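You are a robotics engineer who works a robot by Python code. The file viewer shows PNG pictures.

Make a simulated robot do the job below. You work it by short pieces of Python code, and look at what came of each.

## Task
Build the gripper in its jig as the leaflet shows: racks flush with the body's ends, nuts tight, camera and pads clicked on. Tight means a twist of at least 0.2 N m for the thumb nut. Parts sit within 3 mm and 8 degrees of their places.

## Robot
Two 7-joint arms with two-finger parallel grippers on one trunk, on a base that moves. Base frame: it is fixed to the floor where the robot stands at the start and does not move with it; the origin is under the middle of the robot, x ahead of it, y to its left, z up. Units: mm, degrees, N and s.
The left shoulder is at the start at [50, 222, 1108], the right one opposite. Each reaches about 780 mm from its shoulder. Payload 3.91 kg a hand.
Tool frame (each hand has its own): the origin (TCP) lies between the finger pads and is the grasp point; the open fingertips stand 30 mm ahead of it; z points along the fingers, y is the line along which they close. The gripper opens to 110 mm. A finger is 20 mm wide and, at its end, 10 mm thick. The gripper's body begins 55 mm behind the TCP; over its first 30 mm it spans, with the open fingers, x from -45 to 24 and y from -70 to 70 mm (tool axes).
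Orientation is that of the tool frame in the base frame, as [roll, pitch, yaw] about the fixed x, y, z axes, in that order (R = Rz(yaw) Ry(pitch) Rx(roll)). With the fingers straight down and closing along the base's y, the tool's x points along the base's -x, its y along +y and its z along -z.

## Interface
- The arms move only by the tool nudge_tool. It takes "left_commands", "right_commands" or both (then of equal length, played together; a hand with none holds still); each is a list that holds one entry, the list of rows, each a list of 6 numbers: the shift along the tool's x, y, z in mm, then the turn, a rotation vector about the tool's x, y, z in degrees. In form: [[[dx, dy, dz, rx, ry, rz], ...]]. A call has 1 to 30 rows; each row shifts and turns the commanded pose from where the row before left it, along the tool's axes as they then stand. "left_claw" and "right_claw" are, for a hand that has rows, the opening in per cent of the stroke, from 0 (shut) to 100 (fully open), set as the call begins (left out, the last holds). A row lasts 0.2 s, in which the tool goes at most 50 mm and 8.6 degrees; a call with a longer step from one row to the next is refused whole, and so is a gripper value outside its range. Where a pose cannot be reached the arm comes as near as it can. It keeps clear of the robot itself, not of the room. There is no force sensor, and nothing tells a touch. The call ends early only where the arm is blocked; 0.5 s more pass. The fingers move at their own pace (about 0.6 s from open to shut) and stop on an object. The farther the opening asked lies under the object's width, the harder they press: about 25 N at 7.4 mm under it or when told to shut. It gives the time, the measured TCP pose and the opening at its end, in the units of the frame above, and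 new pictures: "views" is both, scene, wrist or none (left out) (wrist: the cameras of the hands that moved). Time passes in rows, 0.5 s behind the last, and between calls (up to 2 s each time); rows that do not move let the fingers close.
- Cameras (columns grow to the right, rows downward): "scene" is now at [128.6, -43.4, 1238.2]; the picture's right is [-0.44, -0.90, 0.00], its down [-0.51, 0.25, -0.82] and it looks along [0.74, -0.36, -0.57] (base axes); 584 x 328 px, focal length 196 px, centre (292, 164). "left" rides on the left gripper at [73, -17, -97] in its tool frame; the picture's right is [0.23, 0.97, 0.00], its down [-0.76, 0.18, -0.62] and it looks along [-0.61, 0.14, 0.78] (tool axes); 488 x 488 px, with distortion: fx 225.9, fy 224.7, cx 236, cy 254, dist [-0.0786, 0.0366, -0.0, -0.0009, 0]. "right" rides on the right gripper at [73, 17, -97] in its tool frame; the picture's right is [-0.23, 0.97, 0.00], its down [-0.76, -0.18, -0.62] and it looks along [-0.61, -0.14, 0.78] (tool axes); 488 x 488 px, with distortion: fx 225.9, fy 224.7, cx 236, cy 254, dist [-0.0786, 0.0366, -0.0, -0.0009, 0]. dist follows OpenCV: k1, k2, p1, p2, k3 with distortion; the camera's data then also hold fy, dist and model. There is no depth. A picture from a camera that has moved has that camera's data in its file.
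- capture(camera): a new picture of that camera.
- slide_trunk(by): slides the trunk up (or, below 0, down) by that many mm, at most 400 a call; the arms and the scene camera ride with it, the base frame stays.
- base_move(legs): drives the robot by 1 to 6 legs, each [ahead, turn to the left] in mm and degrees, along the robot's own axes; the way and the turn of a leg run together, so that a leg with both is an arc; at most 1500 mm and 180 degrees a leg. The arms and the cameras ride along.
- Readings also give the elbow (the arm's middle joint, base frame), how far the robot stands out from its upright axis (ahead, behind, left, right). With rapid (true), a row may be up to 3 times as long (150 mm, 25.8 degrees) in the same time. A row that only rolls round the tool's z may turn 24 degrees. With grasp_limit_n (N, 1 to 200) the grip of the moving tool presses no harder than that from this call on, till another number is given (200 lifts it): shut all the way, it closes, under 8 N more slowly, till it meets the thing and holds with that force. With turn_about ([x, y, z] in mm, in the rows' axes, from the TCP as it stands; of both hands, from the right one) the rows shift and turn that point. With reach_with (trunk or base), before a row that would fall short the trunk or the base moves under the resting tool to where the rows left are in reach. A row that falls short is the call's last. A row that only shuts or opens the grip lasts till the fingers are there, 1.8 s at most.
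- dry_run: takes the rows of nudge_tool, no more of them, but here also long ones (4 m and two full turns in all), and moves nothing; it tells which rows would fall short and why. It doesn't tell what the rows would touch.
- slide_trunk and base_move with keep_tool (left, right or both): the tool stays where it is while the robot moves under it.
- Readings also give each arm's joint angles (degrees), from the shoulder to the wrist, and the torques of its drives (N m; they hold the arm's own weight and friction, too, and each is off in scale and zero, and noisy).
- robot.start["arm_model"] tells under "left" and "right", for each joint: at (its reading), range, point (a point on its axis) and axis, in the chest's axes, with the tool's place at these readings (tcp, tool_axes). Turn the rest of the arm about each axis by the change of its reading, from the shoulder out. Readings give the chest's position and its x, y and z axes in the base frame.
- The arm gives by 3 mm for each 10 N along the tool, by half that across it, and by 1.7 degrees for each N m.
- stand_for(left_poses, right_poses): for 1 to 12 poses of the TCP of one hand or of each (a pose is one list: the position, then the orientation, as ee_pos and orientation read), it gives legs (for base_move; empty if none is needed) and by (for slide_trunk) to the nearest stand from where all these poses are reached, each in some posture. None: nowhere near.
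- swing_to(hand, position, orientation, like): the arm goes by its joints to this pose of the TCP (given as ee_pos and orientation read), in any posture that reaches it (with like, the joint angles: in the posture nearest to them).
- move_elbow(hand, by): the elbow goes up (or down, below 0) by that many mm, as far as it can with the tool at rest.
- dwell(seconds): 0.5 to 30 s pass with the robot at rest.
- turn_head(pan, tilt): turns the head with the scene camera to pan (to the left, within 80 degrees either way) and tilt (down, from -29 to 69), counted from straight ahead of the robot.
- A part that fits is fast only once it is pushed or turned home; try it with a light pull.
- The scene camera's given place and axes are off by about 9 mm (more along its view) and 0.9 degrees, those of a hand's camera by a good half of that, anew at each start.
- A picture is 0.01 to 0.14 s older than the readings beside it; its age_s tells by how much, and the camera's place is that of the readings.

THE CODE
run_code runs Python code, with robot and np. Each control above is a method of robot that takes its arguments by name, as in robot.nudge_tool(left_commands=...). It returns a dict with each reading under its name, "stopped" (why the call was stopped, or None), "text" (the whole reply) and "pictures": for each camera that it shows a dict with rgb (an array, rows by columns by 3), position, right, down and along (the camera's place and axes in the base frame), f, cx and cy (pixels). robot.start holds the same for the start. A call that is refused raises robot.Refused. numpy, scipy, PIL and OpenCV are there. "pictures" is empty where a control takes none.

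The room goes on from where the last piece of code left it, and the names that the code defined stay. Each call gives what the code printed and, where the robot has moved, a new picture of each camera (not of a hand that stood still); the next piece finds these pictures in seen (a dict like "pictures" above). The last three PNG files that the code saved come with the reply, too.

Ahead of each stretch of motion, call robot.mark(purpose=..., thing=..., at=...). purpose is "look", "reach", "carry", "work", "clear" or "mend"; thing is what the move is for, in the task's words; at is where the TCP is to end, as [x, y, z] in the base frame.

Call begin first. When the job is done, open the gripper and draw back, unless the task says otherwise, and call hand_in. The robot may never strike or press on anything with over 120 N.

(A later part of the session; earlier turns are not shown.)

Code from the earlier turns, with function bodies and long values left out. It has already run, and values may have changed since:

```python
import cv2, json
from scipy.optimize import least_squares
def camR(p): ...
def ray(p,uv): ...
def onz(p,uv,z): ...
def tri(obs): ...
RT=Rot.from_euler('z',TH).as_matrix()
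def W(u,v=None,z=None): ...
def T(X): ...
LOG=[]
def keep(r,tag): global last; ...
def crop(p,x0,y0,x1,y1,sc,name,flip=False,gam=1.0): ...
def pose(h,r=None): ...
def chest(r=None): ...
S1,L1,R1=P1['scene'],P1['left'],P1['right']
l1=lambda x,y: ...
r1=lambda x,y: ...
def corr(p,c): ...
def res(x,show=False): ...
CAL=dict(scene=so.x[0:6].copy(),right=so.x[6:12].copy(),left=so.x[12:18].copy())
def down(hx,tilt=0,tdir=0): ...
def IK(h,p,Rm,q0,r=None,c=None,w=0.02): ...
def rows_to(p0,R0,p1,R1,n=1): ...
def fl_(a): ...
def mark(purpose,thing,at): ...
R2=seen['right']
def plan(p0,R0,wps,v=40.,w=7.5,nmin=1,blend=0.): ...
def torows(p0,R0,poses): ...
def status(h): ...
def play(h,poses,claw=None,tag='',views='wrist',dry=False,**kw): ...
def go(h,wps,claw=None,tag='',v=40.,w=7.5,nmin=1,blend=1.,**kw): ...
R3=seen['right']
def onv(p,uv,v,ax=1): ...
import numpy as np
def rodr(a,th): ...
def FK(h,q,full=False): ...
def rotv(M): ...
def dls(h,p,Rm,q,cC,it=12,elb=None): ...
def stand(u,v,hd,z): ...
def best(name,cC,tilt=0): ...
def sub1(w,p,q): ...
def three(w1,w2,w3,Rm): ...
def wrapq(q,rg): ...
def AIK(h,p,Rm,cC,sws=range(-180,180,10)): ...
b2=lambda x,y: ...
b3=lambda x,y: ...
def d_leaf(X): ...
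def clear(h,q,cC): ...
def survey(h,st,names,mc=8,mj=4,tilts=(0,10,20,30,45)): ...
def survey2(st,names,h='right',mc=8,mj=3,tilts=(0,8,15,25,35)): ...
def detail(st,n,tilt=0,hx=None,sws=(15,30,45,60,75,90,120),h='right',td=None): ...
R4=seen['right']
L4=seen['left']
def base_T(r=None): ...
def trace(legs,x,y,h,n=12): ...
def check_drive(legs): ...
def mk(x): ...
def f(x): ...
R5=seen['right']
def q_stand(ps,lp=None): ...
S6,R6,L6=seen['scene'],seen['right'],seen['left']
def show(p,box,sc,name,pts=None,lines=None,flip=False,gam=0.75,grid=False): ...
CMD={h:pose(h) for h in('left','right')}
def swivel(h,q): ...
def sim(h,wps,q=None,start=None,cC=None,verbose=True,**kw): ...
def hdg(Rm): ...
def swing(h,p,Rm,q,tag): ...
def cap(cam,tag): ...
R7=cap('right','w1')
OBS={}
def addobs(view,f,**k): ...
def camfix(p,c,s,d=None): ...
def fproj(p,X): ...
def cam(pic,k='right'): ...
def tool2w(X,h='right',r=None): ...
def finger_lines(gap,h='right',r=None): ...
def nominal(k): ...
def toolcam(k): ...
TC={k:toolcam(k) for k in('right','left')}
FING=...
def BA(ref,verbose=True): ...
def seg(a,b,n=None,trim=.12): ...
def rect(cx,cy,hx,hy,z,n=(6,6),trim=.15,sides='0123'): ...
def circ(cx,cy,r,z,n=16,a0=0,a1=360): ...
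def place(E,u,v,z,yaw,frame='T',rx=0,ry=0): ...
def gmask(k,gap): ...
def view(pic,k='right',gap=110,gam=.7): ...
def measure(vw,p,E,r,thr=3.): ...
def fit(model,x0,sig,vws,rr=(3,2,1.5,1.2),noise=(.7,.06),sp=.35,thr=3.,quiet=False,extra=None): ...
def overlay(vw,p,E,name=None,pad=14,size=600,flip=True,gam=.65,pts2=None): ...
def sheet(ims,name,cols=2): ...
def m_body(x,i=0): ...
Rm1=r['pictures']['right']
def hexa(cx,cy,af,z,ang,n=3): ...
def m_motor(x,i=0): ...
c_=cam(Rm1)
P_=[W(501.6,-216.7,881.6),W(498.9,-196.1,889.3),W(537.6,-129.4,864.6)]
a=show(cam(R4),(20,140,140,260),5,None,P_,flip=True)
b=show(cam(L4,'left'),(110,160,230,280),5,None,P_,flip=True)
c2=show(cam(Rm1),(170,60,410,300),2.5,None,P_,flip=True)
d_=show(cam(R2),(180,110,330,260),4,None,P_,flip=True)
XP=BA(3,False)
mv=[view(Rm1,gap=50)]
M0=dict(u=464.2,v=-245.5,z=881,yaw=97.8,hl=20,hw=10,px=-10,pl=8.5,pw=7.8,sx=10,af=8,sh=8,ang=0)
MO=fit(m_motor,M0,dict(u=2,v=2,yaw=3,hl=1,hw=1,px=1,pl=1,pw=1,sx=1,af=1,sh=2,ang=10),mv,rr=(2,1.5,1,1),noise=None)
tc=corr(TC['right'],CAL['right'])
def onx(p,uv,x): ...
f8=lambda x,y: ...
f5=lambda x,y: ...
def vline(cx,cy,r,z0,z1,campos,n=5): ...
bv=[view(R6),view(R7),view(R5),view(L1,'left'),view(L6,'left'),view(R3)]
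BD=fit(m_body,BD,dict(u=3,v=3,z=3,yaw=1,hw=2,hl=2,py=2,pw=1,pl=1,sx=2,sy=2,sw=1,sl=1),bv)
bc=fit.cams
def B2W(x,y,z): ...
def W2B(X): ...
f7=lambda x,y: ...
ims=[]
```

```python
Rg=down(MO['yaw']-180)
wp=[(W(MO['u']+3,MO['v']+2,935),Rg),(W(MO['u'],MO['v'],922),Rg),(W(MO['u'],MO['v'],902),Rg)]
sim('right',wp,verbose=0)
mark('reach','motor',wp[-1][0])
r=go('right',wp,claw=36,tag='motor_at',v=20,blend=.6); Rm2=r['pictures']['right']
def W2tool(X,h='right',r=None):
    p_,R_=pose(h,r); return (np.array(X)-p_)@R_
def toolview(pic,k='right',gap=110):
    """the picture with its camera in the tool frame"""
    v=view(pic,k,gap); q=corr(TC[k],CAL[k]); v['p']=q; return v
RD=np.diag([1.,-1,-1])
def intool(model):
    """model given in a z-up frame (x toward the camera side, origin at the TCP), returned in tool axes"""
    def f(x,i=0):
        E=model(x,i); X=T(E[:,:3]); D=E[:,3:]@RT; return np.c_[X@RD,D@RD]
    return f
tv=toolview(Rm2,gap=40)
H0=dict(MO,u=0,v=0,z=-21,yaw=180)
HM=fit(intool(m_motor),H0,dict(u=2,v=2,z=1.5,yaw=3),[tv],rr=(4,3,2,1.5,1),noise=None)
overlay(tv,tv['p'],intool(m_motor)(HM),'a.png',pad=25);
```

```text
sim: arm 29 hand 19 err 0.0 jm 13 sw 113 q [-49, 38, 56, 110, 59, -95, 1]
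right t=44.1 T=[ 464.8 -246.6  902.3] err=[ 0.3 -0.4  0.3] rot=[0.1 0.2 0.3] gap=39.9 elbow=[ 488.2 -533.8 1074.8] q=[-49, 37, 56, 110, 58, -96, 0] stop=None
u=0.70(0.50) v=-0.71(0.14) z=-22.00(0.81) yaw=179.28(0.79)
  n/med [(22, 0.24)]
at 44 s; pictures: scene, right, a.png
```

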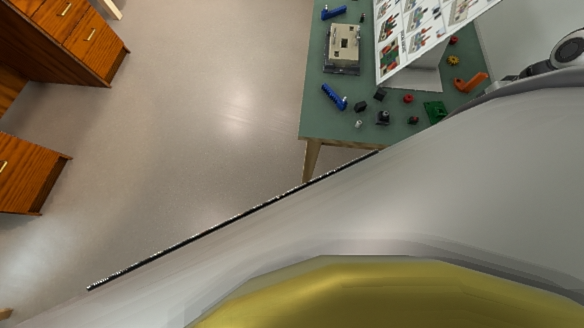

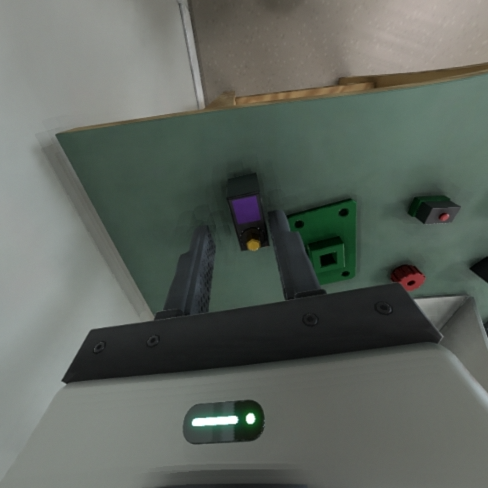

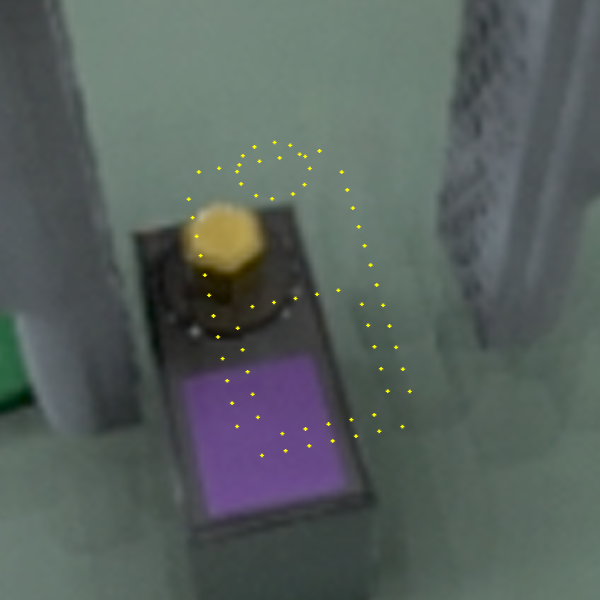

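```python
Rm3=cap('right','motor_at2')
for pic in (Rm2,Rm3):
    v_=view(pic,gap=40); rgb=pic['rgb'].astype(int); m=(rgb[...,2]>rgb[...,1]+40)&(rgb[...,0]>rgb[...,1]+15); m[300:]=0; yy,xx=np.nonzero(m)
    pc=T(onz(v_['p'],(xx.mean()+.5,yy.mean()+.5),881)); print(pic['age_s'],pc)
    MO2=fit(m_motor,dict(MO,u=pc[0]-1.2,v=pc[1]+9.5),dict(u=2,v=2,yaw=3,z=1),[v_],rr=(3,2,1.5,1),noise=None)
    for n,uv,z in [('swR',(444.5,217.5),869.4),('bh3',(343.5,212.5),853.5)]: print(n,T(onz(v_['p'],uv,z)))
overlay(v_,v_['p'],m_motor(MO2),'a.png',pad=25);
```

```text
0.04 [ 458.3 -264.8  881. ]
u=457.18(0.04) v=-255.20(0.20) z=881.33(0.33) yaw=97.02(0.21)
  n/med [(69, 0.23)] 
swR [ 322.2 -238.9  869.4]
bh3 [ 386.5 -240.8  853.5]
0.04 [ 458.3 -264.8  881. ]
u=457.18(0.04) v=-255.45(0.19) z=881.61(0.32) yaw=97.18(0.21)
  n/med [(69, 0.23)] 
swR [ 322.2 -238.9  869.4]
bh3 [ 386.5 -240.8  853.5]
at 44 s; pictures: a.png
```

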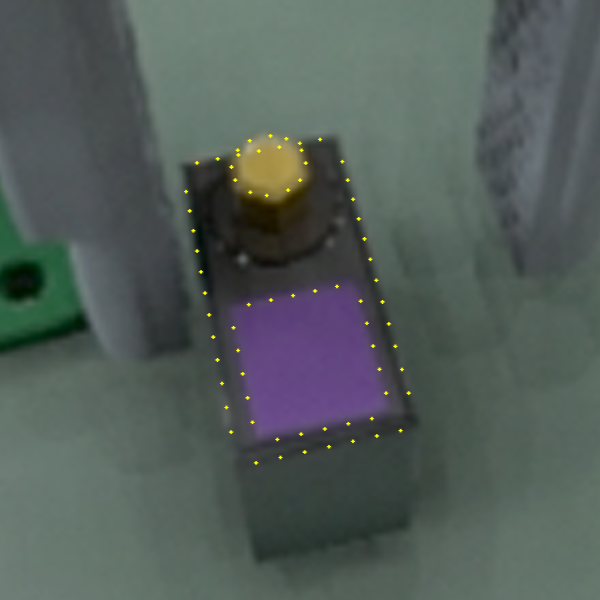

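```python
def hold(h,claw,n=1,tag='',views='wrist',**kw):
    return play(h,[CMD[h]]*n,claw,tag,views,**kw)
Rg=down(MO2['yaw']-180)
mark('reach','motor',W(MO2['u'],MO2['v'],902))
r=go('right',[(W(MO2['u'],MO2['v'],902),Rg)],tag='motor_at3',v=10,views='none')
r=hold('right',0,tag='motor_grip'); Rm4=r['pictures']['right']; print(r['right_joint torques'])
tv=toolview(Rm4,gap=last['right_finger_gap']+1)
HM=fit(intool(m_motor),dict(MO,u=0,v=0,z=-21,yaw=180),dict(u=2,v=2,z=.7,yaw=2),[tv],rr=(3,2,1.5,1),noise=None)
overlay(tv,tv['p'],intool(m_motor)(HM),'a.png',pad=25);
```

```text
right t=44.9 T=[ 456.5 -256.4  900.5] err=[-0.7 -0.9 -1.5] rot=[0.2 0.1 0.3] gap=39.9 elbow=[ 488.4 -544.3 1068.1] q=[-50, 36, 56, 113, 58, -96, 1] stop=None
right t=45.4 T=[ 456.5 -256.5  900.5] err=[-0.6 -1.  -1.5] rot=[ 0.2  0.1 -0.3] gap=19.3 elbow=[ 488.4 -544.3 1068.1] q=[-49, 36, 56, 113, 58, -96, 2] stop=None
[-1.36, 9.76, 3.83, 2.81, 0.04, -0.09, -0.06]
u=0.61(0.26) v=0.07(0.09) z=-20.73(0.40) yaw=180.04(0.34)
  n/med [(42, 0.33)]
at 45 s; pictures: scene, right, a.png
```

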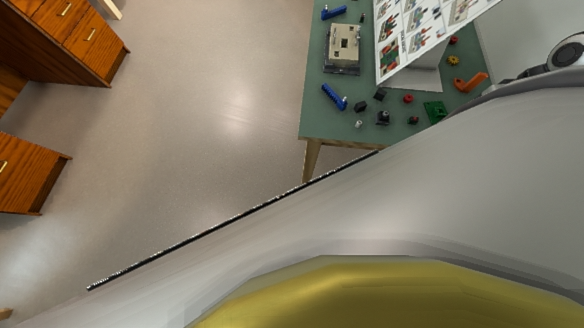

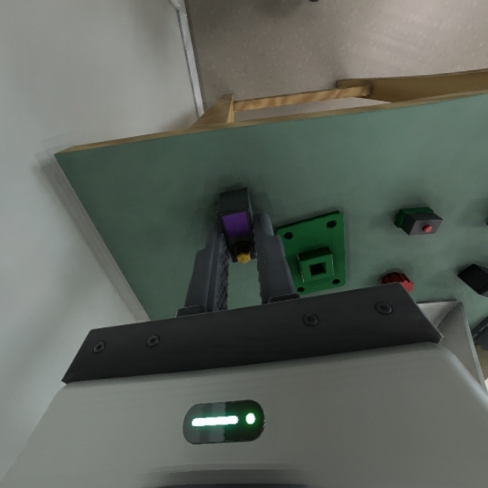

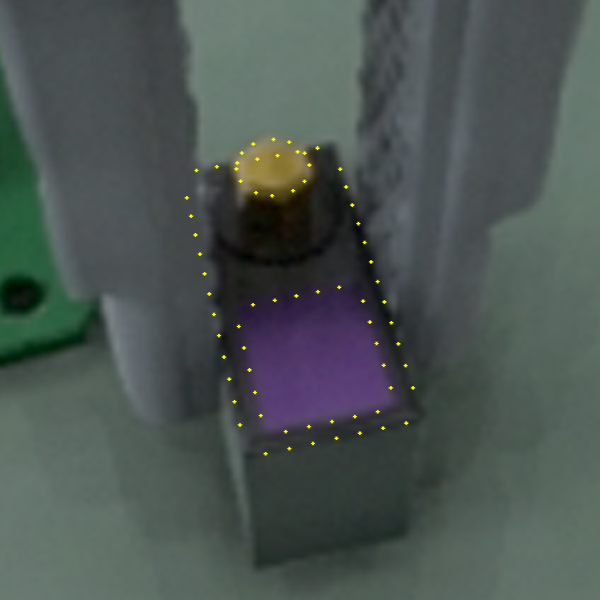

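```python
# board frame: x along its long side
def m_board(x,i=0):
    E=[rect(0,0,x['hl'],x['hw'],0,(10,6),.12),rect(0,0,x['bo'],x['bo'],x['bh'],(5,5),.15),rect(0,0,x['so'],x['so'],x['bh'],(3,3),.25)]
    E+=[circ(a*x['hx'],b*x['hy'],x['hr'],0,8) for a in(-1,1) for b in(-1,1)]
    return place(np.vstack(E),x['u'],x['v'],x['z'],x['yaw'])
bo0=dict(u=395.7,v=-204.8,z=853.3,yaw=101.7,hl=40.5,hw=23.5,bo=12,bh=9,so=5.3,hx=33.4,hy=16.9,hr=3)
bov=[view(Rm1,gap=50),view(Rm2,gap=40),view(Rm4,gap=20),view(R7),view(R2),view(R3)]
BO=fit(m_board,bo0,dict(u=1,v=1,z=1,yaw=1,hl=1,hw=1,bo=1,bh=2,so=1,hx=.5,hy=.5,hr=.5),bov,rr=(2,1.5,1,1),noise=(.8,.05))
sheet([overlay(v_,p_,m_board(BO),size=450,pad=5) for v_,p_ in zip(bov,fit.cams)],'a.png',3)
off=TC['right']['position']+camR(TC['right'])@CAL['right'][:3]
cmds=[(W(500,-215,960),down(-82.5)),(W(464.53,-246.22,902),down(97.18-180)),CMD['right']]
es=[e for e in LOG if e['cam']=='right' and e['tag'] in('motor_pre','motor_at','motor_grip')]
for e,cm,fc in zip(es,cmds,fit.cams):
    p_,R_=pose('right',e['r']); c,C=chest(e['r']); a,B=FK('right',e['r']['right_joint angles']); tr_=fc['position']
    print('cmd',(cm[0]+cm[1]@off-tr_)@RT,'read',(p_+R_@off-tr_)@RT,'cam',(cam(e['p'])['position']-tr_)@RT,'fk',(c+C@(a+B@off)-tr_)@RT,'chest',T(c))
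```

```text
u=396.11(0.34) v=-204.44(0.43) z=853.04(0.53) yaw=101.77(0.07) hl=41.39(0.11) hw=26.03(0.08) bo=13.07(0.05) bh=10.82(0.08) so=6.14(0.05) hx=33.35(0.09) hy=17.02(0.06) hr=3.21(0.04)
  n/med [(94, 0.2), (52, 0.16), (56, 0.18), (84, 0.22), (93, 0.22), (93, 0.2)] ('dcam', [[0.4, -0.2, 0.3], [0.0, 0.1, 0.0], [-0.4, -0.2, -0.2], [0.4, -0.9, -0.4], [-0.9, 0.5, -0.2], [0.2, 0.5, 0.5]])
cmd [0.1 0.3 1.8] read [ 1.2 -0.2  0.3] cam [-0.4  0.2 -0.3] fk [ 0.7 -0.1  0.9] chest [  75.2 -660.  1231.3]
cmd [-0.5 -1.3  1. ] read [ 0.6 -1.9  1.2] cam [-0.  -0.1 -0. ] fk [ 0.8 -0.2  0.3] chest [  75.2 -659.9 1231.3]
cmd [ 1.  -0.6  1. ] read [ 0.2 -2.  -0.8] cam [0.4 0.2 0.2] fk [ 1.  -0.8  0.1] chest [  75.2 -659.9 1231.3]
at 45 s; pictures: a.png
```

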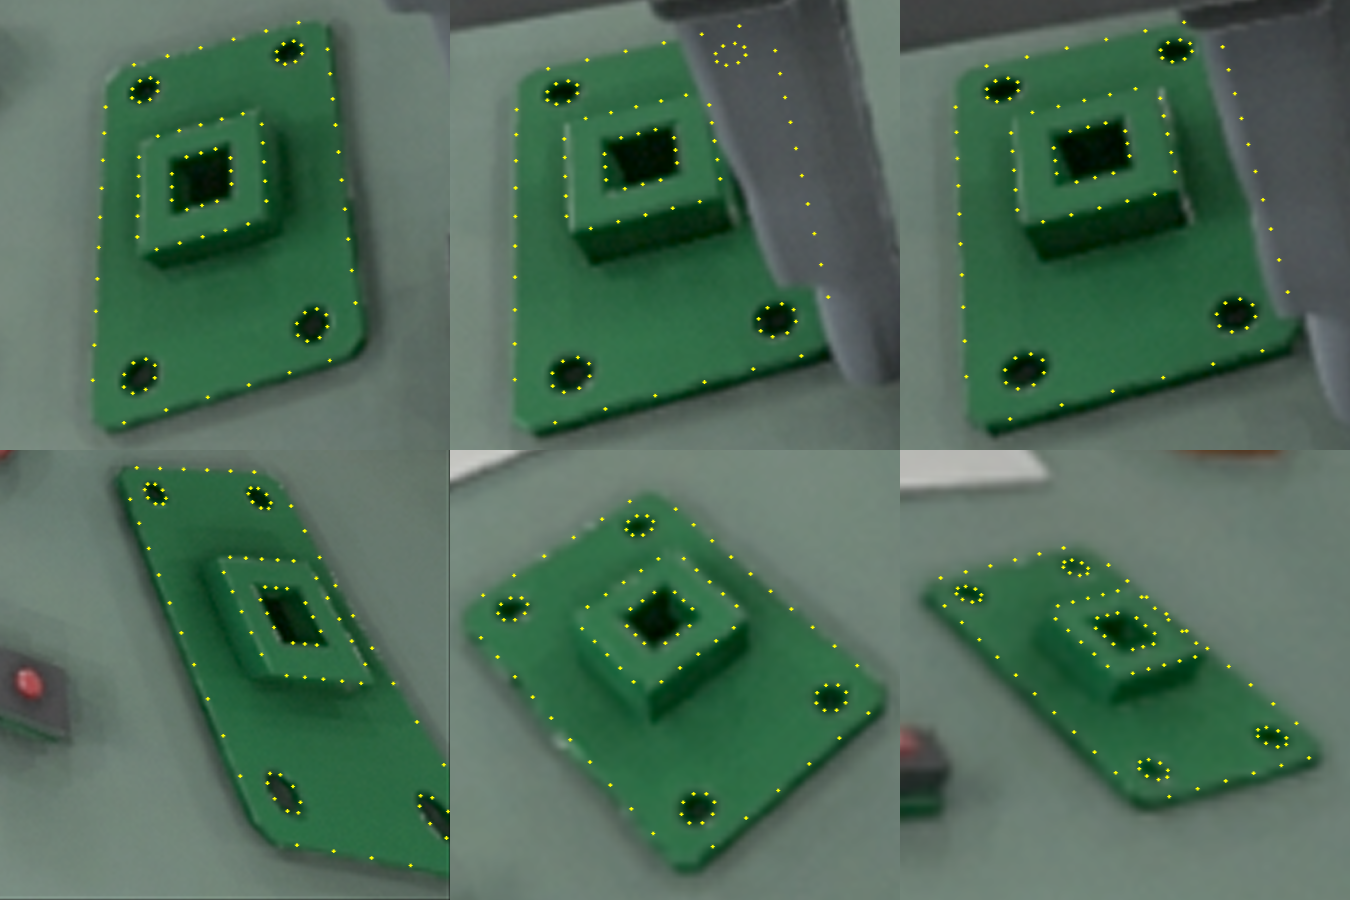

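```python
def tpose(pic,k='right'):
    """TCP pose from the camera's pose"""
    Rt=camR(pic)@camR(TC[k]).T; return np.array(pic['position'])-Rt@TC[k]['position'],Rt
def cerr(pic,h='right'):
    p_,R_=tpose(pic,h); print('  true-cmd',((p_-CMD[h][0])@RT).round(2).tolist(),(np.degrees(rotv(R_@CMD[h][1].T))@RT).round(2).tolist())
cerr(Rm4)
pk=T(B2W(0,-10,0)); print(pk)
Rp=down(-90)
wp=[(W(457,-255,950),CMD['right'][1]),(W(350,-240,975),down(-86,8,90)),(W(200,-180,985),down(-90,6,100)),(W(pk[0]+3,-60,980),Rp),(W(pk[0],pk[1]+.6,965),Rp),(W(pk[0],pk[1]+.6,950),Rp)]
sim('right',wp,verbose=0)
mark('carry','motor',W(pk[0],pk[1],914))
r=go('right',wp,tag='motor_hover',v=35,blend=.8); Rm5=r['pictures']['right']; cerr(Rm5)
show(Rm5,(90,20,400,330),4,'a.png',flip=True)
```

```text
true-cmd [-0.67, 1.13, -0.57] [0.2, 0.19, -0.21]
[125.7  -1.3 883.3]
 sim: arm 40 hand 28 err 0.0 jm 6 sw 131 q [51, 39, -31, 64, 49, -101, 37]
right t=49.3 T=[124.8  -1.1 948.8] err=[-0.9 -0.4 -1.2] rot=[ 0.  -0.2 -0. ] gap=19.3 elbow=[ 292.8 -232.1 1108.1] q=[54, 42, -39, 63, 55, -99, 39] stop=None
  true-cmd [-0.57, 0.88, -0.43] [0.03, -0.1, 0.1]
at 49 s; pictures: scene, right, a.png
```

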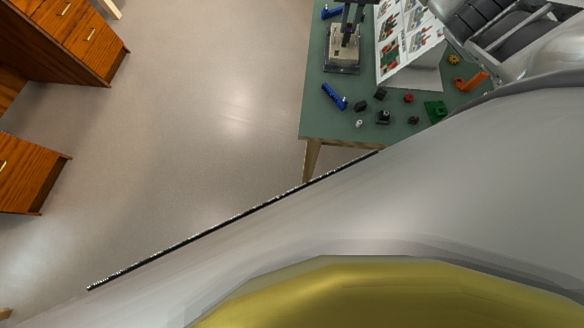

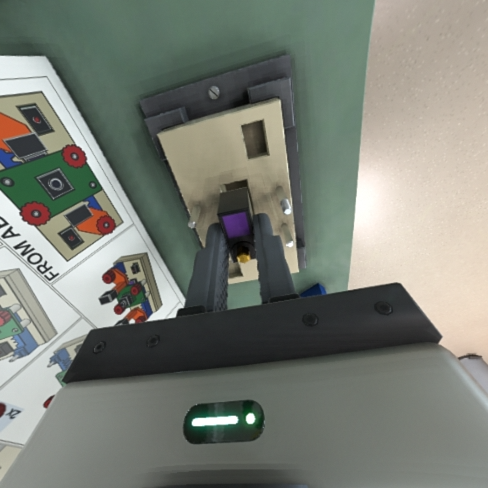

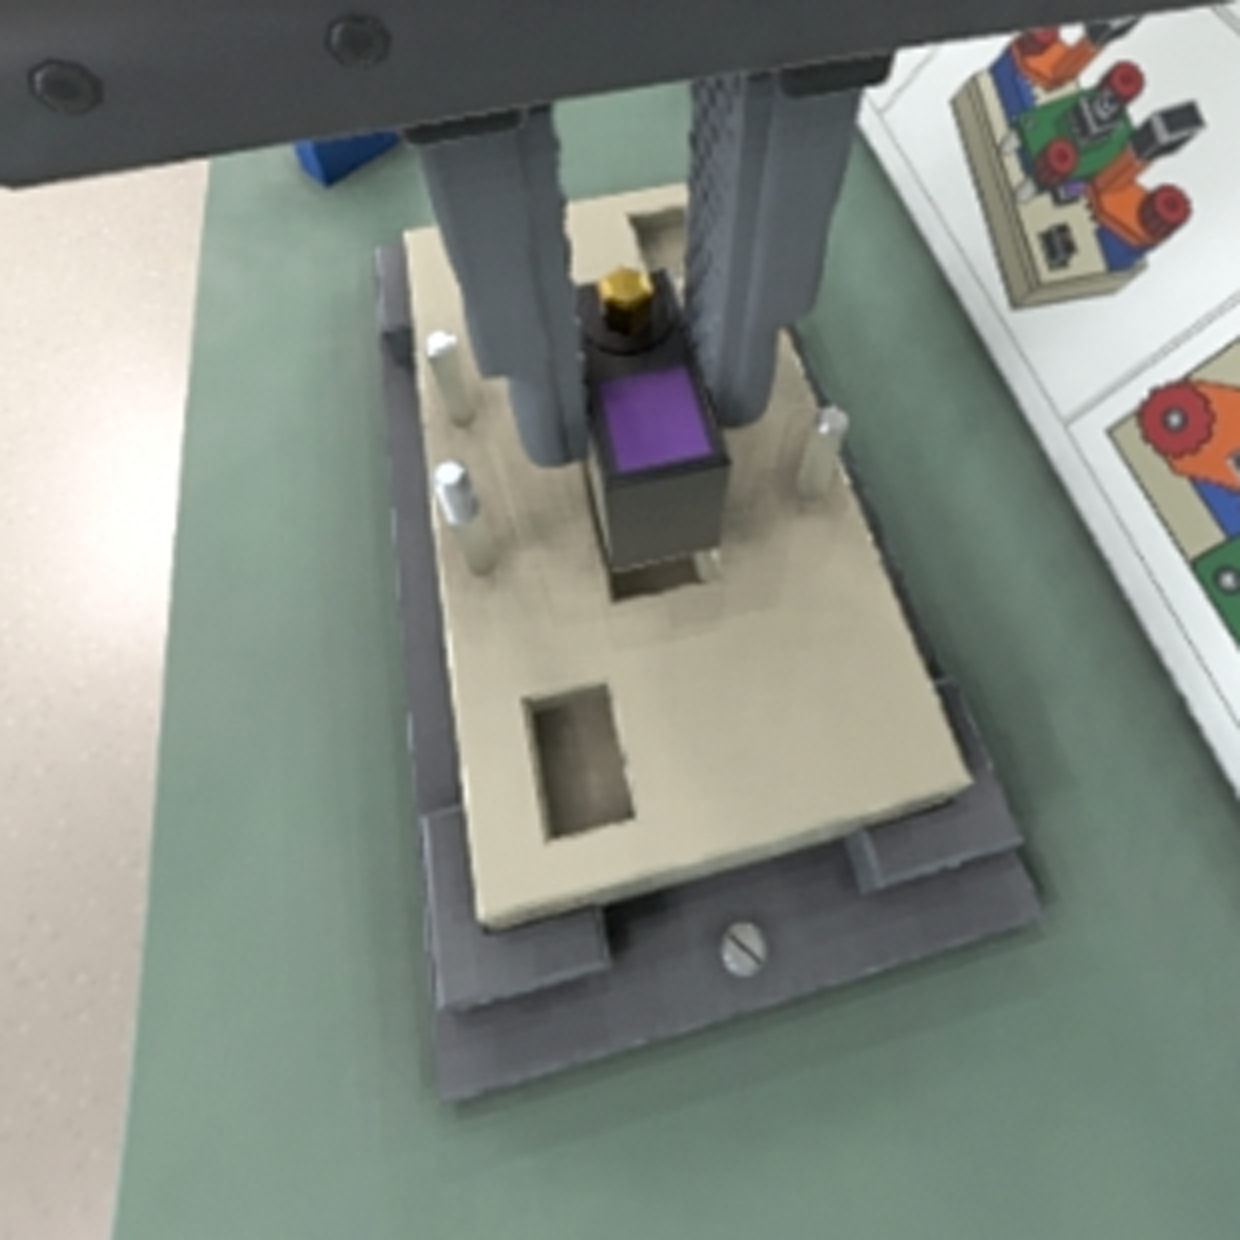

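```python
def joint(items,vws,stands,ref,k='right',rr=(1.5,1.2,1.0),noise=(.2,.02),sp=.3,upd=True):
    """items: {name:(model,x0,sig,view indices)}; fits the mount of camera k, stand offsets and objects together"""
    idx={};xv=[];sg=[]
    for n,(m,x0,sig,vi) in items.items():
        for kk in sig: idx[n,kk]=len(xv); xv.append(x0[kk]); sg.append(sig[kk])
    a=len(xv); sts=sorted(set(stands)-{ref}); b=a+7; c=b+3*len(sts)
    xv=np.r_[xv,CAL[k],9.5,np.zeros(3*len(sts)+6*len(vws))]; sg=np.r_[sg,[3,3,3,.4,.4,.4,.5],[3,3,.4]*len(sts),([noise[0]]*3+[noise[1]]*3)*len(vws)]
    def un(z):
        x=xv+z*sg; xs={n:{**it[1],**{kk:x[idx[n,kk]] for kk in it[2]}} for n,it in items.items()}
        so_={**dict(zip(sts,x[b:c].reshape(-1,3))),ref:np.zeros(3)}
        return xs,[camfix(v['raw'],x[a:a+6],so_[s_],x[c+6*i:c+6*i+6]) for i,(v,s_) in enumerate(zip(vws,stands))],x,so_
    z=np.zeros(len(xv)); Fg=np.array(FING[k])
    for r in rr:
        xs,cs,x,_=un(z); ms={(n,i):measure(vws[i],cs[i],it[0](xs[n],i),r) for n,it in items.items() for i in it[3]}
        def rs(z,split=False):
            xs,cs,x,_=un(z); Es={n:it[0](xs[n],0) for n,it in items.items()}
            out={(n,i):((fproj(cs[i],Es[n][m[0],:3])-m[1][m[0]])*m[2][m[0]]).sum(1)/sp for (n,i),m in ms.items()}
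            fe=(fproj(corr(TC[k],x[a:a+6]),np.c_[Fg[:,0]*x[a+6],Fg[:,1],[30]*len(Fg)])-Fg[:,2:]).ravel()
            if split: return out,fe
            e=np.concatenate(list(out.values())); e=np.sign(e)*np.sqrt(2.25*np.log1p(e*e/2.25))*.6
            return np.r_[e,z,fe/.6]
        s=least_squares(rs,z,method='lm',max_nfev=15*len(z)); z=s.x
    xs,cs,x,so_=un(z); sd=np.sqrt(np.diag(np.linalg.inv(s.jac.T@s.jac)))*sg; out,fe=rs(z,True)
    print('cal',x[a:a+7].round(2).tolist(),'+-',sd[a:a+7].round(2).tolist(),'fing',fe.round(1).tolist()); print({kk:v.round(2).tolist() for kk,v in so_.items()})
    print('noise',[x[c+6*i:c+6*i+3].round(2).tolist() for i in range(len(vws))]); print({kk:round(float(np.median(abs(e))*sp),2) for kk,e in out.items() if len(e)})
    for n,it in items.items(): print(n,' '.join(f'{kk}={xs[n][kk]:.2f}({sd[idx[n,kk]]:.2f})' for kk in it[2]))
    if upd: CAL[k]=x[a:a+6].copy()
    joint.cams=cs; joint.so=so_; return xs
def boxmask(vw,corners):
    cv2.fillConvexPoly(vw['m'],cv2.convexHull(np.round(fproj(vw['p'],np.array(corners))-.5).astype(np.int32)),1)
def heldmask(vw,x,y,z,k='right'):
    p_,R_=tpose(vw['raw'],k); boxmask(vw,[p_+R_@[a,b,c] for a in x for b in y for c in z]); return vw
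v5=heldmask(view(Rm5,gap=19),(-22,22),(-11,11),(10,55))
JV=[view(R2),view(R3),view(R5),view(R6),view(R7),view(Rm1,gap=50),view(Rm2,gap=40),view(Rm4,gap=19),v5]; JS=[1,1,2,3,3,3,3,3,3]
SB=dict(u=2,v=2,z=2,yaw=.5,hw=1,hl=1,py=1,pw=.5,pl=.5,sx=1,sy=1,sw=.5,sl=.5); SO=dict(u=2,v=2,z=2,yaw=1,hl=1,hw=1,bo=1,bh=1,so=1,hx=.5,hy=.5,hr=.5)
xs=joint(dict(body=(m_body,BD,SB,[1,2,3,4,8]),board=(m_board,BO,SO,[0,1,4,5,6,7])),JV,JS,3,rr=(2,1.5,1))
BD,BO=xs['body'],xs['board']
```

```text
cal [-1.18, -3.28, -9.06, 0.35, -0.7, 0.33, 9.25] +- [0.25, 0.25, 0.35, 0.06, 0.06, 0.03, 0.19] fing [0.9, -0.2, 0.5, -0.6, -0.1, 0.8, 0.2, 1.2, 1.2, -0.6, -0.8, -0.3]
{1: [-0.53, 1.63, -0.04], 2: [0.56, -1.41, 0.09], 3: [0.0, 0.0, 0.0]}
noise [[-0.0, -0.07, -0.03], [-0.02, 0.14, -0.02], [0.0, -0.02, 0.01], [-0.24, 0.06, -0.05], [0.18, -0.39, -0.04], [-0.17, 0.16, 0.04], [-0.05, 0.17, 0.03], [0.19, -0.06, -0.08], [-0.18, -0.07, -0.02]]
{('body', 1): 0.21, ('body', 2): 0.16, ('body', 3): 0.16, ('body', 4): 0.18, ('body', 8): 0.2, ('board', 0): 0.24, ('board', 1): 0.21, ('board', 4): 0.21, ('board', 5): 0.21, ('board', 6): 0.16, ('board', 7): 0.18}
body u=125.87(0.21) v=9.03(0.30) z=883.94(0.53) yaw=-0.04(0.11) hw=42.06(0.10) hl=76.47(0.17) py=-10.07(0.19) pw=10.40(0.10) pl=20.17(0.17) sx=22.07(0.13) sy=55.72(0.17) sw=7.33(0.10) sl=11.30(0.10)
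board u=396.40(0.17) v=-204.16(0.26) z=853.29(0.43) yaw=101.64(0.10) hl=41.43(0.10) hw=26.16(0.09) bo=13.11(0.07) bh=10.91(0.12) so=6.15(0.08) hx=33.39(0.08) hy=17.07(0.08) hr=3.19(0.05)
at 49 s; pictures: none, as the robot has not moved
```

```python
def m_motor2(x,i=0):
    hl,hw,H=x['hl'],x['hw'],x['H']
    E=np.vstack([rect(0,0,hl,hw,0,(12,7),.1,'2'),rect(x['px'],0,x['pl'],x['pw'],.2,(5,5)),hexa(x['sx'],0,x['af'],x['sh'],x['ang'],2),seg([-hl,-hw,-H],[-hl,hw,-H],7),seg([-hl,-hw,-3],[-hl,-hw,-H],8),seg([-hl,hw,-12],[-hl,hw,-H],6)])
    return place(E,x['u'],x['v'],x['z'],x['yaw'],rx=x.get('rx',0),ry=x.get('ry',0))
v5=heldmask(view(Rm5,gap=19),(-22,22),(-11,11),(10,55)); b5=fit(m_body,BD,dict(u=1,v=1,yaw=.5),[v5],rr=(1.5,1),noise=None)
v5b=view(Rm5,gap=22); tp=T(tpose(Rm5)[0]); print(tp)
m5=fit(m_motor2,dict(MO,u=tp[0],v=tp[1]-.6,z=tp[2]-20.7,yaw=90,H=32.5,rx=0,ry=0,hw=9.8),dict(u=1,v=1,z=.4,yaw=1,H=1,hw=.3,rx=.5,ry=.5),[v5b],rr=(2,1.5,1),noise=None)
overlay(v5b,v5b['p'],m_motor2(m5),'a.png',pad=14,size=800,pts2=place(rect(0,-10,BD['pw'],BD['pl'],0,(6,10),0),b5['u'],b5['v'],b5['z'],b5['yaw']));
```

```text
u=125.68(0.08) v=9.20(0.07) yaw=-0.06(0.09)
  n/med [(57, 0.19)] 
[125.1   0.2 949.6]
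u=125.37(0.09) v=-0.23(0.20) z=929.13(0.32) yaw=89.89(0.37) hw=9.94(0.10) H=33.39(0.59) rx=-0.10(0.37) ry=0.40(0.32)
  n/med [(59, 0.26)]
at 49 s; pictures: a.png
```

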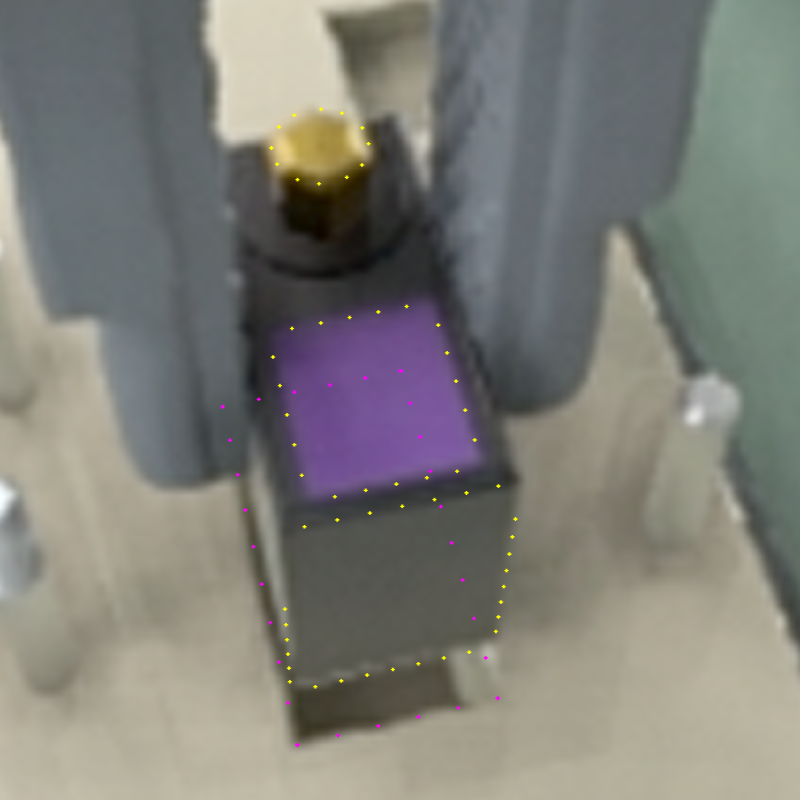

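```python
def rel(h,d,dyaw=0,base=None):
    p_,R_=base or CMD[h]; return (p_+RT@np.array(d,float),rodr(np.array([0,0,1.]),np.radians(dyaw))@R_)
def tq(h='right'): print('  torques',last[h+'_joint torques'])
tq()
r=play('right',[rel('right',[.45,-.6,-6]),rel('right',[.45,-.6,-11]),rel('right',[.45,-.6,-16])],tag='motor_in1'); Rm6=r['pictures']['right']; cerr(Rm6); tq()
show(Rm6,(170,130,320,280),5,'a.png',flip=True)
```

```text
torques [13.25, 5.88, 3.67, 3.11, -0.02, 0.0, -0.06]
right t=50.4 T=[126.6  -0.3 933.3] err=[ 0.5  1.  -0.7] rot=[ 0.1 -0.1 -0. ] gap=19.3 elbow=[ 290.3 -236.4 1103. ] q=[53, 42, -39, 62, 55, -97, 38] stop=None
  true-cmd [-0.6, 1.36, -0.63] [0.2, -0.07, 0.06]
  torques [11.91, 6.94, 3.54, 3.55, 0.15, -0.16, 0.02]
at 50 s; pictures: scene, right, a.png
```

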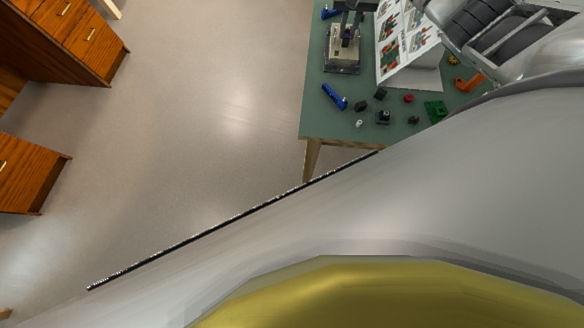

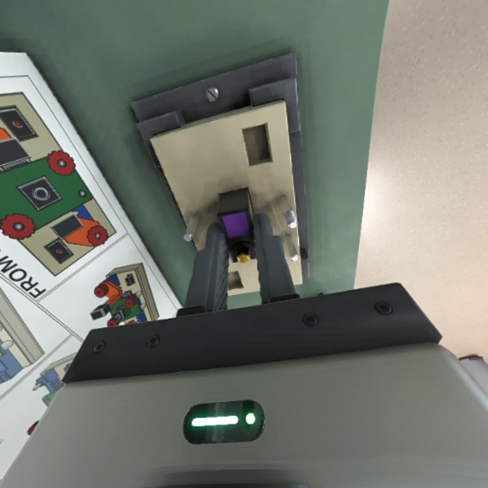

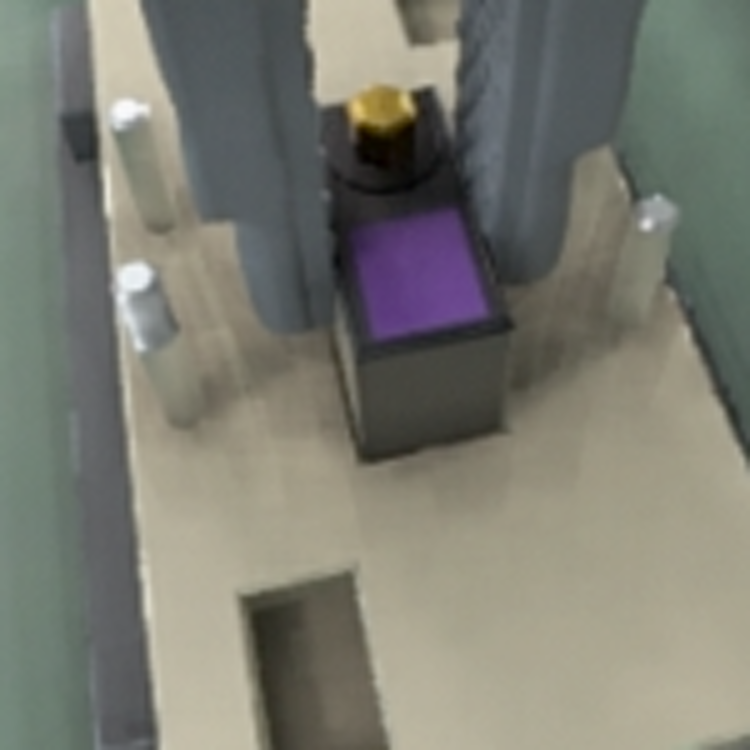

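```python
r=play('right',[rel('right',[0,0,-6]),rel('right',[0,0,-13]),rel('right',[0,0,-18])],tag='motor_in2'); Rm7=r['pictures']['right']; cerr(Rm7); tq()
ok=abs(((tpose(Rm7)[0]-CMD['right'][0]))[2]+.6)<1.5
if ok:
    mark('clear','motor',rel('right',[0,0,60])[0])
    r=hold('right',27/1.1,tag='motor_rel'); Rm8=r['pictures']['right']
    r=go('right',[rel('right',[0,0,30]),(rel('right',[0,10,62])[0],down(-105))],tag='motor_up',v=25); Rm9=r['pictures']['right']; cerr(Rm9)
    sheet([show(x_,(170,110,330,270),4,None,flip=True) for x_ in(Rm8,Rm9)],'a.png')
```

```text
right t=51.5 T=[126.1  -0.9 916.2] err=[-0.   0.4  0.2] rot=[ 0.  -0.2 -0. ] gap=19.3 elbow=[ 288.4 -239.  1093.5] q=[51, 41, -39, 61, 54, -95, 38] stop=None
  true-cmd [-0.84, 0.87, 0.76] [0.08, -0.21, 0.01]
  torques [12.25, 6.81, 3.56, 2.85, 0.24, -0.02, -0.09]
right t=52.2 T=[126.2  -0.9 916.2] err=[0.  0.4 0.2] rot=[ 0.  -0.1 -0. ] gap=27.2 elbow=[ 288.4 -239.  1093.5] q=[51, 41, -39, 61, 54, -94, 38] stop=None
right t=53.6 T=[124.6   8.  979.5] err=[-1.5 -0.7  1.5] rot=[ 0.1 -0.1 -0.1] gap=27.3 elbow=[ 282.5 -225.6 1115.4] q=[57, 41, -36, 62, 53, -103, 52] stop=None
  true-cmd [-1.98, 0.94, 0.05] [0.1, -0.07, -0.06]
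at 54 s; pictures: scene, right, a.png
```

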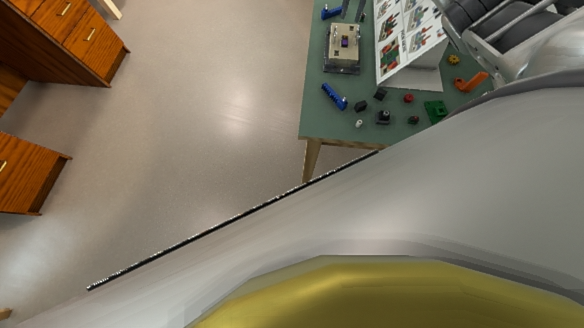

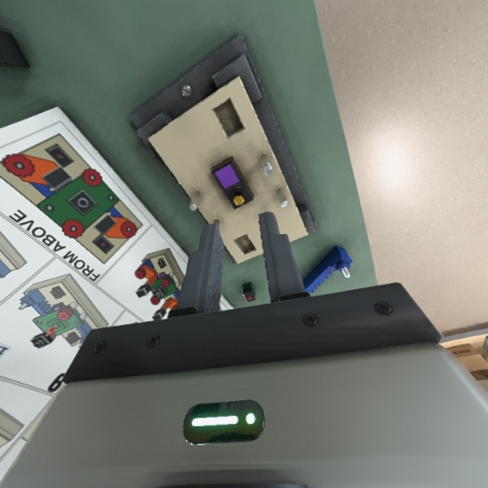

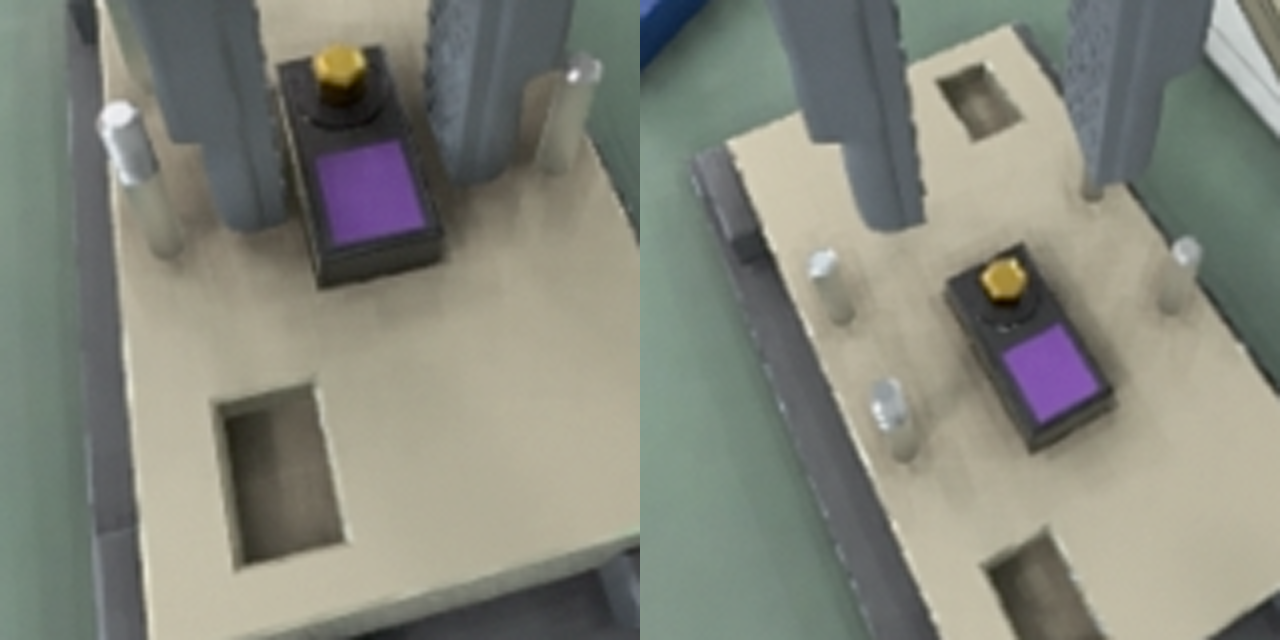

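```python
hv=[heldmask(view(x_,gap=20),(-22,22),(-11,11),(10,55)) for x_ in(Rm5,Rm6,Rm7)]+[heldmask(view(Rm8,gap=27),(-22,22),(-11,11),(10,35)),view(Rm9,gap=27)]
def m_body2(x,i=0):
    E=np.vstack([rect(0,0,x['hw'],x['hl'],0,(10,18),.06),rect(x['sx'],x['sy'],x['sw'],x['sl'],0,(4,5)),rect(-x['sx'],-x['sy'],x['sw'],x['sl'],0,(6,8))])
    return place(E,x['u'],x['v'],x['z'],x['yaw'])
for v_ in hv: fit(m_body2,BD,dict(u=1,v=1,z=1,yaw=.3),[v_],rr=(2,1.5,1),noise=None)
mv=[view(Rm8,gap=27),view(Rm9,gap=27)]
MI=fit(m_motor,dict(MO,u=125.8,v=-1,z=889,yaw=90,hw=9.8),dict(u=1,v=1,z=2,yaw=1,sx=.5,af=.5,sh=1,ang=8),mv,rr=(2,1.5,1),noise=(.3,.02))
# leaflet rectification
LB=XP['leafBR']; LL=XP['leafBL']; LT=XP['leafTR']
def leaf_rect(pic,k,box,sc,dz=0.):
    ex=(LB-LL)/np.linalg.norm(LB-LL); ey=LT-LB; ey-=ex*(ex@ey); ey/=np.linalg.norm(ey)
    a,b=np.meshgrid(np.arange(box[0],box[2],1/sc),np.arange(box[3],box[1],-1/sc)); X=LL+a[...,None]*ex+b[...,None]*ey+dz*np.cross(ex,ey)
    uv=fproj(cam(pic,k),X)-.5
    return cv2.remap((255*(pic['rgb']/255.)**.9).astype(np.uint8),uv[...,0].astype(np.float32),uv[...,1].astype(np.float32),cv2.INTER_CUBIC)
sheet([leaf_rect(x_,'right',(160,0,420,100),5.5) for x_ in(Rm5,Rm9)],'a.png',1)
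```

```text
u=125.66(0.08) v=9.26(0.08) z=884.00(0.18) yaw=-0.01(0.09)
  n/med [(61, 0.19)] 
u=125.75(0.06) v=9.60(0.08) z=883.16(0.15) yaw=0.12(0.07)
  n/med [(69, 0.18)] 
u=125.76(0.06) v=8.86(0.07) z=884.30(0.16) yaw=-0.08(0.07)
  n/med [(55, 0.15)] 
u=125.04(0.06) v=8.89(0.07) z=884.19(0.15) yaw=0.04(0.07)
  n/med [(56, 0.15)] 
u=125.16(0.05) v=9.00(0.07) z=883.29(0.19) yaw=-0.07(0.05)
  n/med [(91, 0.2)] 
u=125.19(0.23) v=-1.80(0.27) z=890.70(0.47) yaw=90.46(0.20) sx=10.24(0.23) af=8.48(0.15) sh=9.23(0.42) ang=1.17(3.93)
  n/med [(52, 0.23), (68, 0.16)] ('dcam', [[0.1, 0.7, 0.4], [-0.0, -0.7, -0.5]])
at 54 s; pictures: a.png
```

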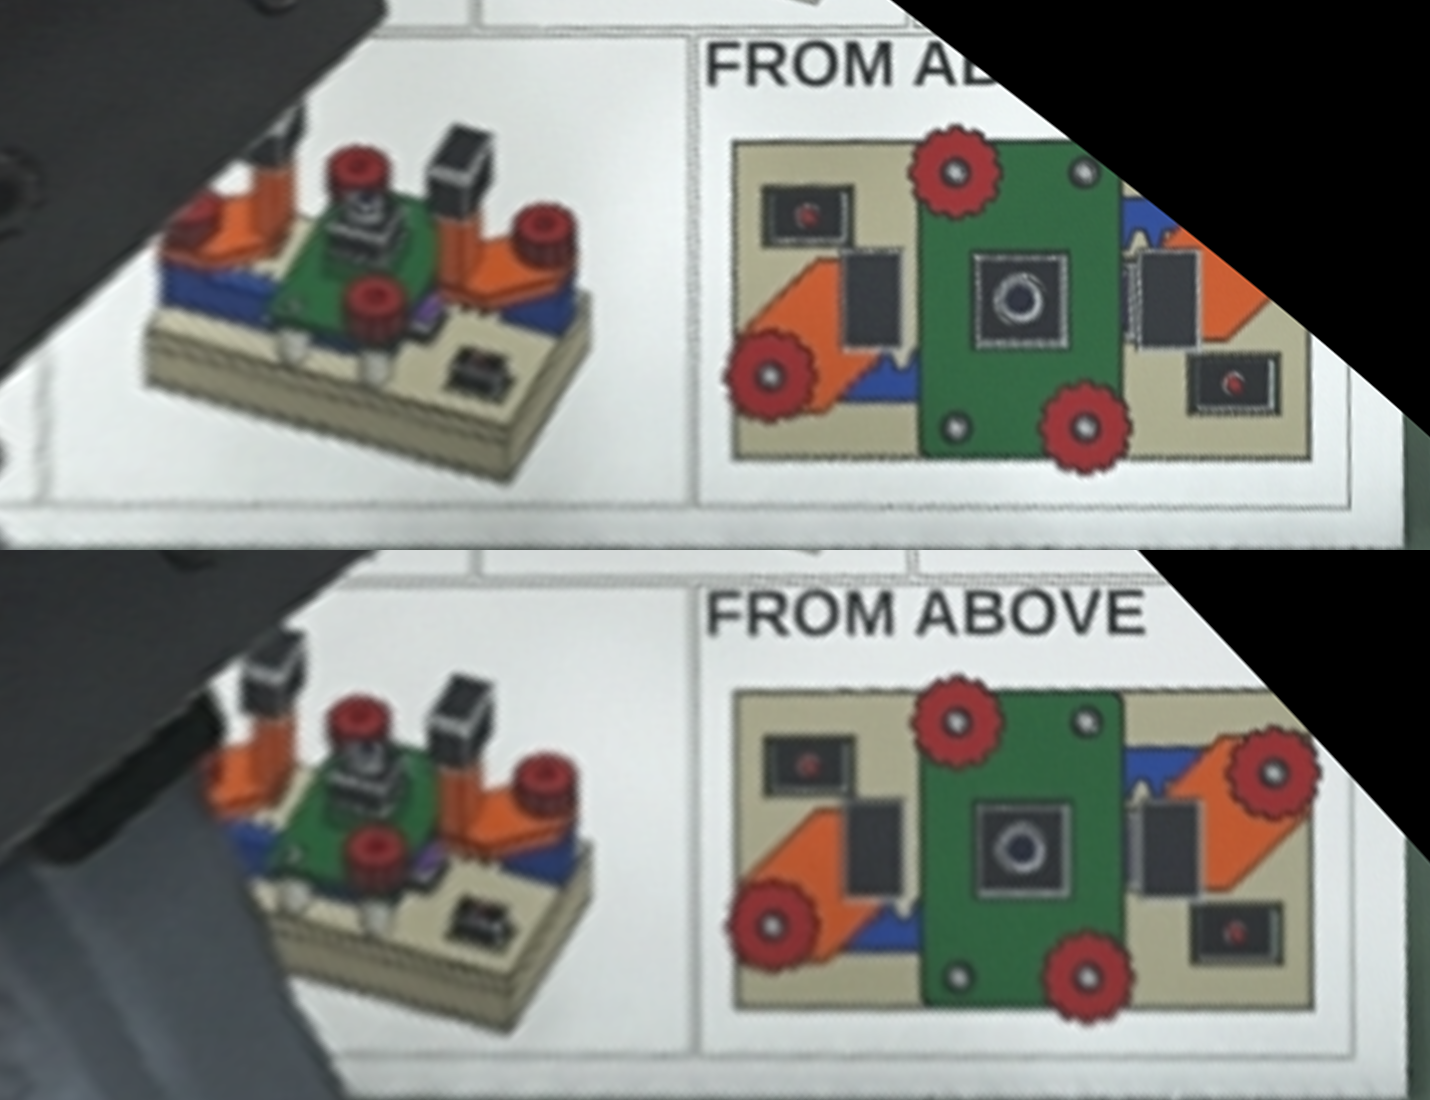

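```python
tc=corr(TC['right'],CAL['right'])
print('body face',[onx(tc,uv,24).round(0).tolist() for uv in [(62,382),(443,345),(90,329),(399,282)]])
c1=cam(Rm1); c2=cam(Rm2); c4=cam(Rm4)
f4=lambda x,y:(400-x/4,300-y/4)
print('skirt floor',[T(onz(c1,f4(*a),0)) for a in [(769,980),(797,1195)]])
for z in(60,80,100): print('skirt top',z,[T(onz(c1,f4(*a),z)) for a in [(793,980),(822,1195)]])
crop(Rm2,150,0,260,120,6,'b.png',False,.7)
def gear(r0,r1,z,ang,n=12,tw=.18):
    E=[]
    for k in range(n):
        a=np.radians(ang+360/n*k); ca=lambda r,d:[r*np.cos(a+d),r*np.sin(a+d),z]; h=2*np.pi/n
        E+=[seg(ca(r1,-tw*h*.6),ca(r1,tw*h*.6),1,.5)]+[seg(ca(r0,s_*h*.33),ca(r1,s_*tw*h*.7),1,.5) for s_ in(-1,1)]
    return np.vstack(E)
def m_pin(x,i=0): return place(np.vstack([gear(x['r0'],x['r1'],0,x['ga']),hexa(0,0,x['af'],0,x['ang'],2)]),x['u'],x['v'],x['z'],0)
pv=[view(R7),view(R2),view(R3)]
P_0=dict(u=468.4,v=-1.5,z=857,r0=12,r1=16.5,ga=0,af=9,ang=0)
sheet([overlay(v_,v_['p'],place(np.vstack([circ(0,0,16.5,0,12),circ(0,0,4.5,0,6)]),468.4,-1.5,857,0),size=400,pad=5) for v_ in pv],'a.png',3)
c7=cam(R7); print(T(tri([(c7,f7(1285,190)),(cam(R2),(360-393/6,310-321/6))])[0]),T(tri([(c7,f7(1317,130)),(cam(R2),(360-422/6,310-232/6))])[0]))
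for n,a in dict(sp4=(342,272),sp3=(422,232),nut3=(351,215),nut4=(247,195)).items(): print(n,T(onz(cam(R2),(360-a[0]/6,310-a[1]/6),868 if 's' in n else 862.5)))
```

```text
body face [[24.0, -51.0, -75.0], [24.0, 52.0, -76.0], [24.0, -52.0, -56.0], [24.0, 53.0, -56.0]]
skirt floor [array([ 584.7, -387.3,    0. ]), array([ 582.5, -515.4,    0. ])]
skirt top 60 [array([ 599.7, -384.5,   60. ]), array([ 596.3, -505. ,   60. ])]
skirt top 80 [array([ 597.6, -382.8,   80. ]), array([ 594.2, -500.8,   80. ])]
skirt top 100 [array([ 595.5, -381. ,  100. ]), array([ 592.1, -496.7,  100. ])]
[488.1  99.6 856.5] [531.4 176.2 860.6]
sp4 [479.2 133.  868. ]
sp3 [524.  155.2 868. ]
nut3 [508.6 210.4 862.5]
nut4 [474.5 270.7 862.5]
at 54 s; pictures: b.png, a.png
```

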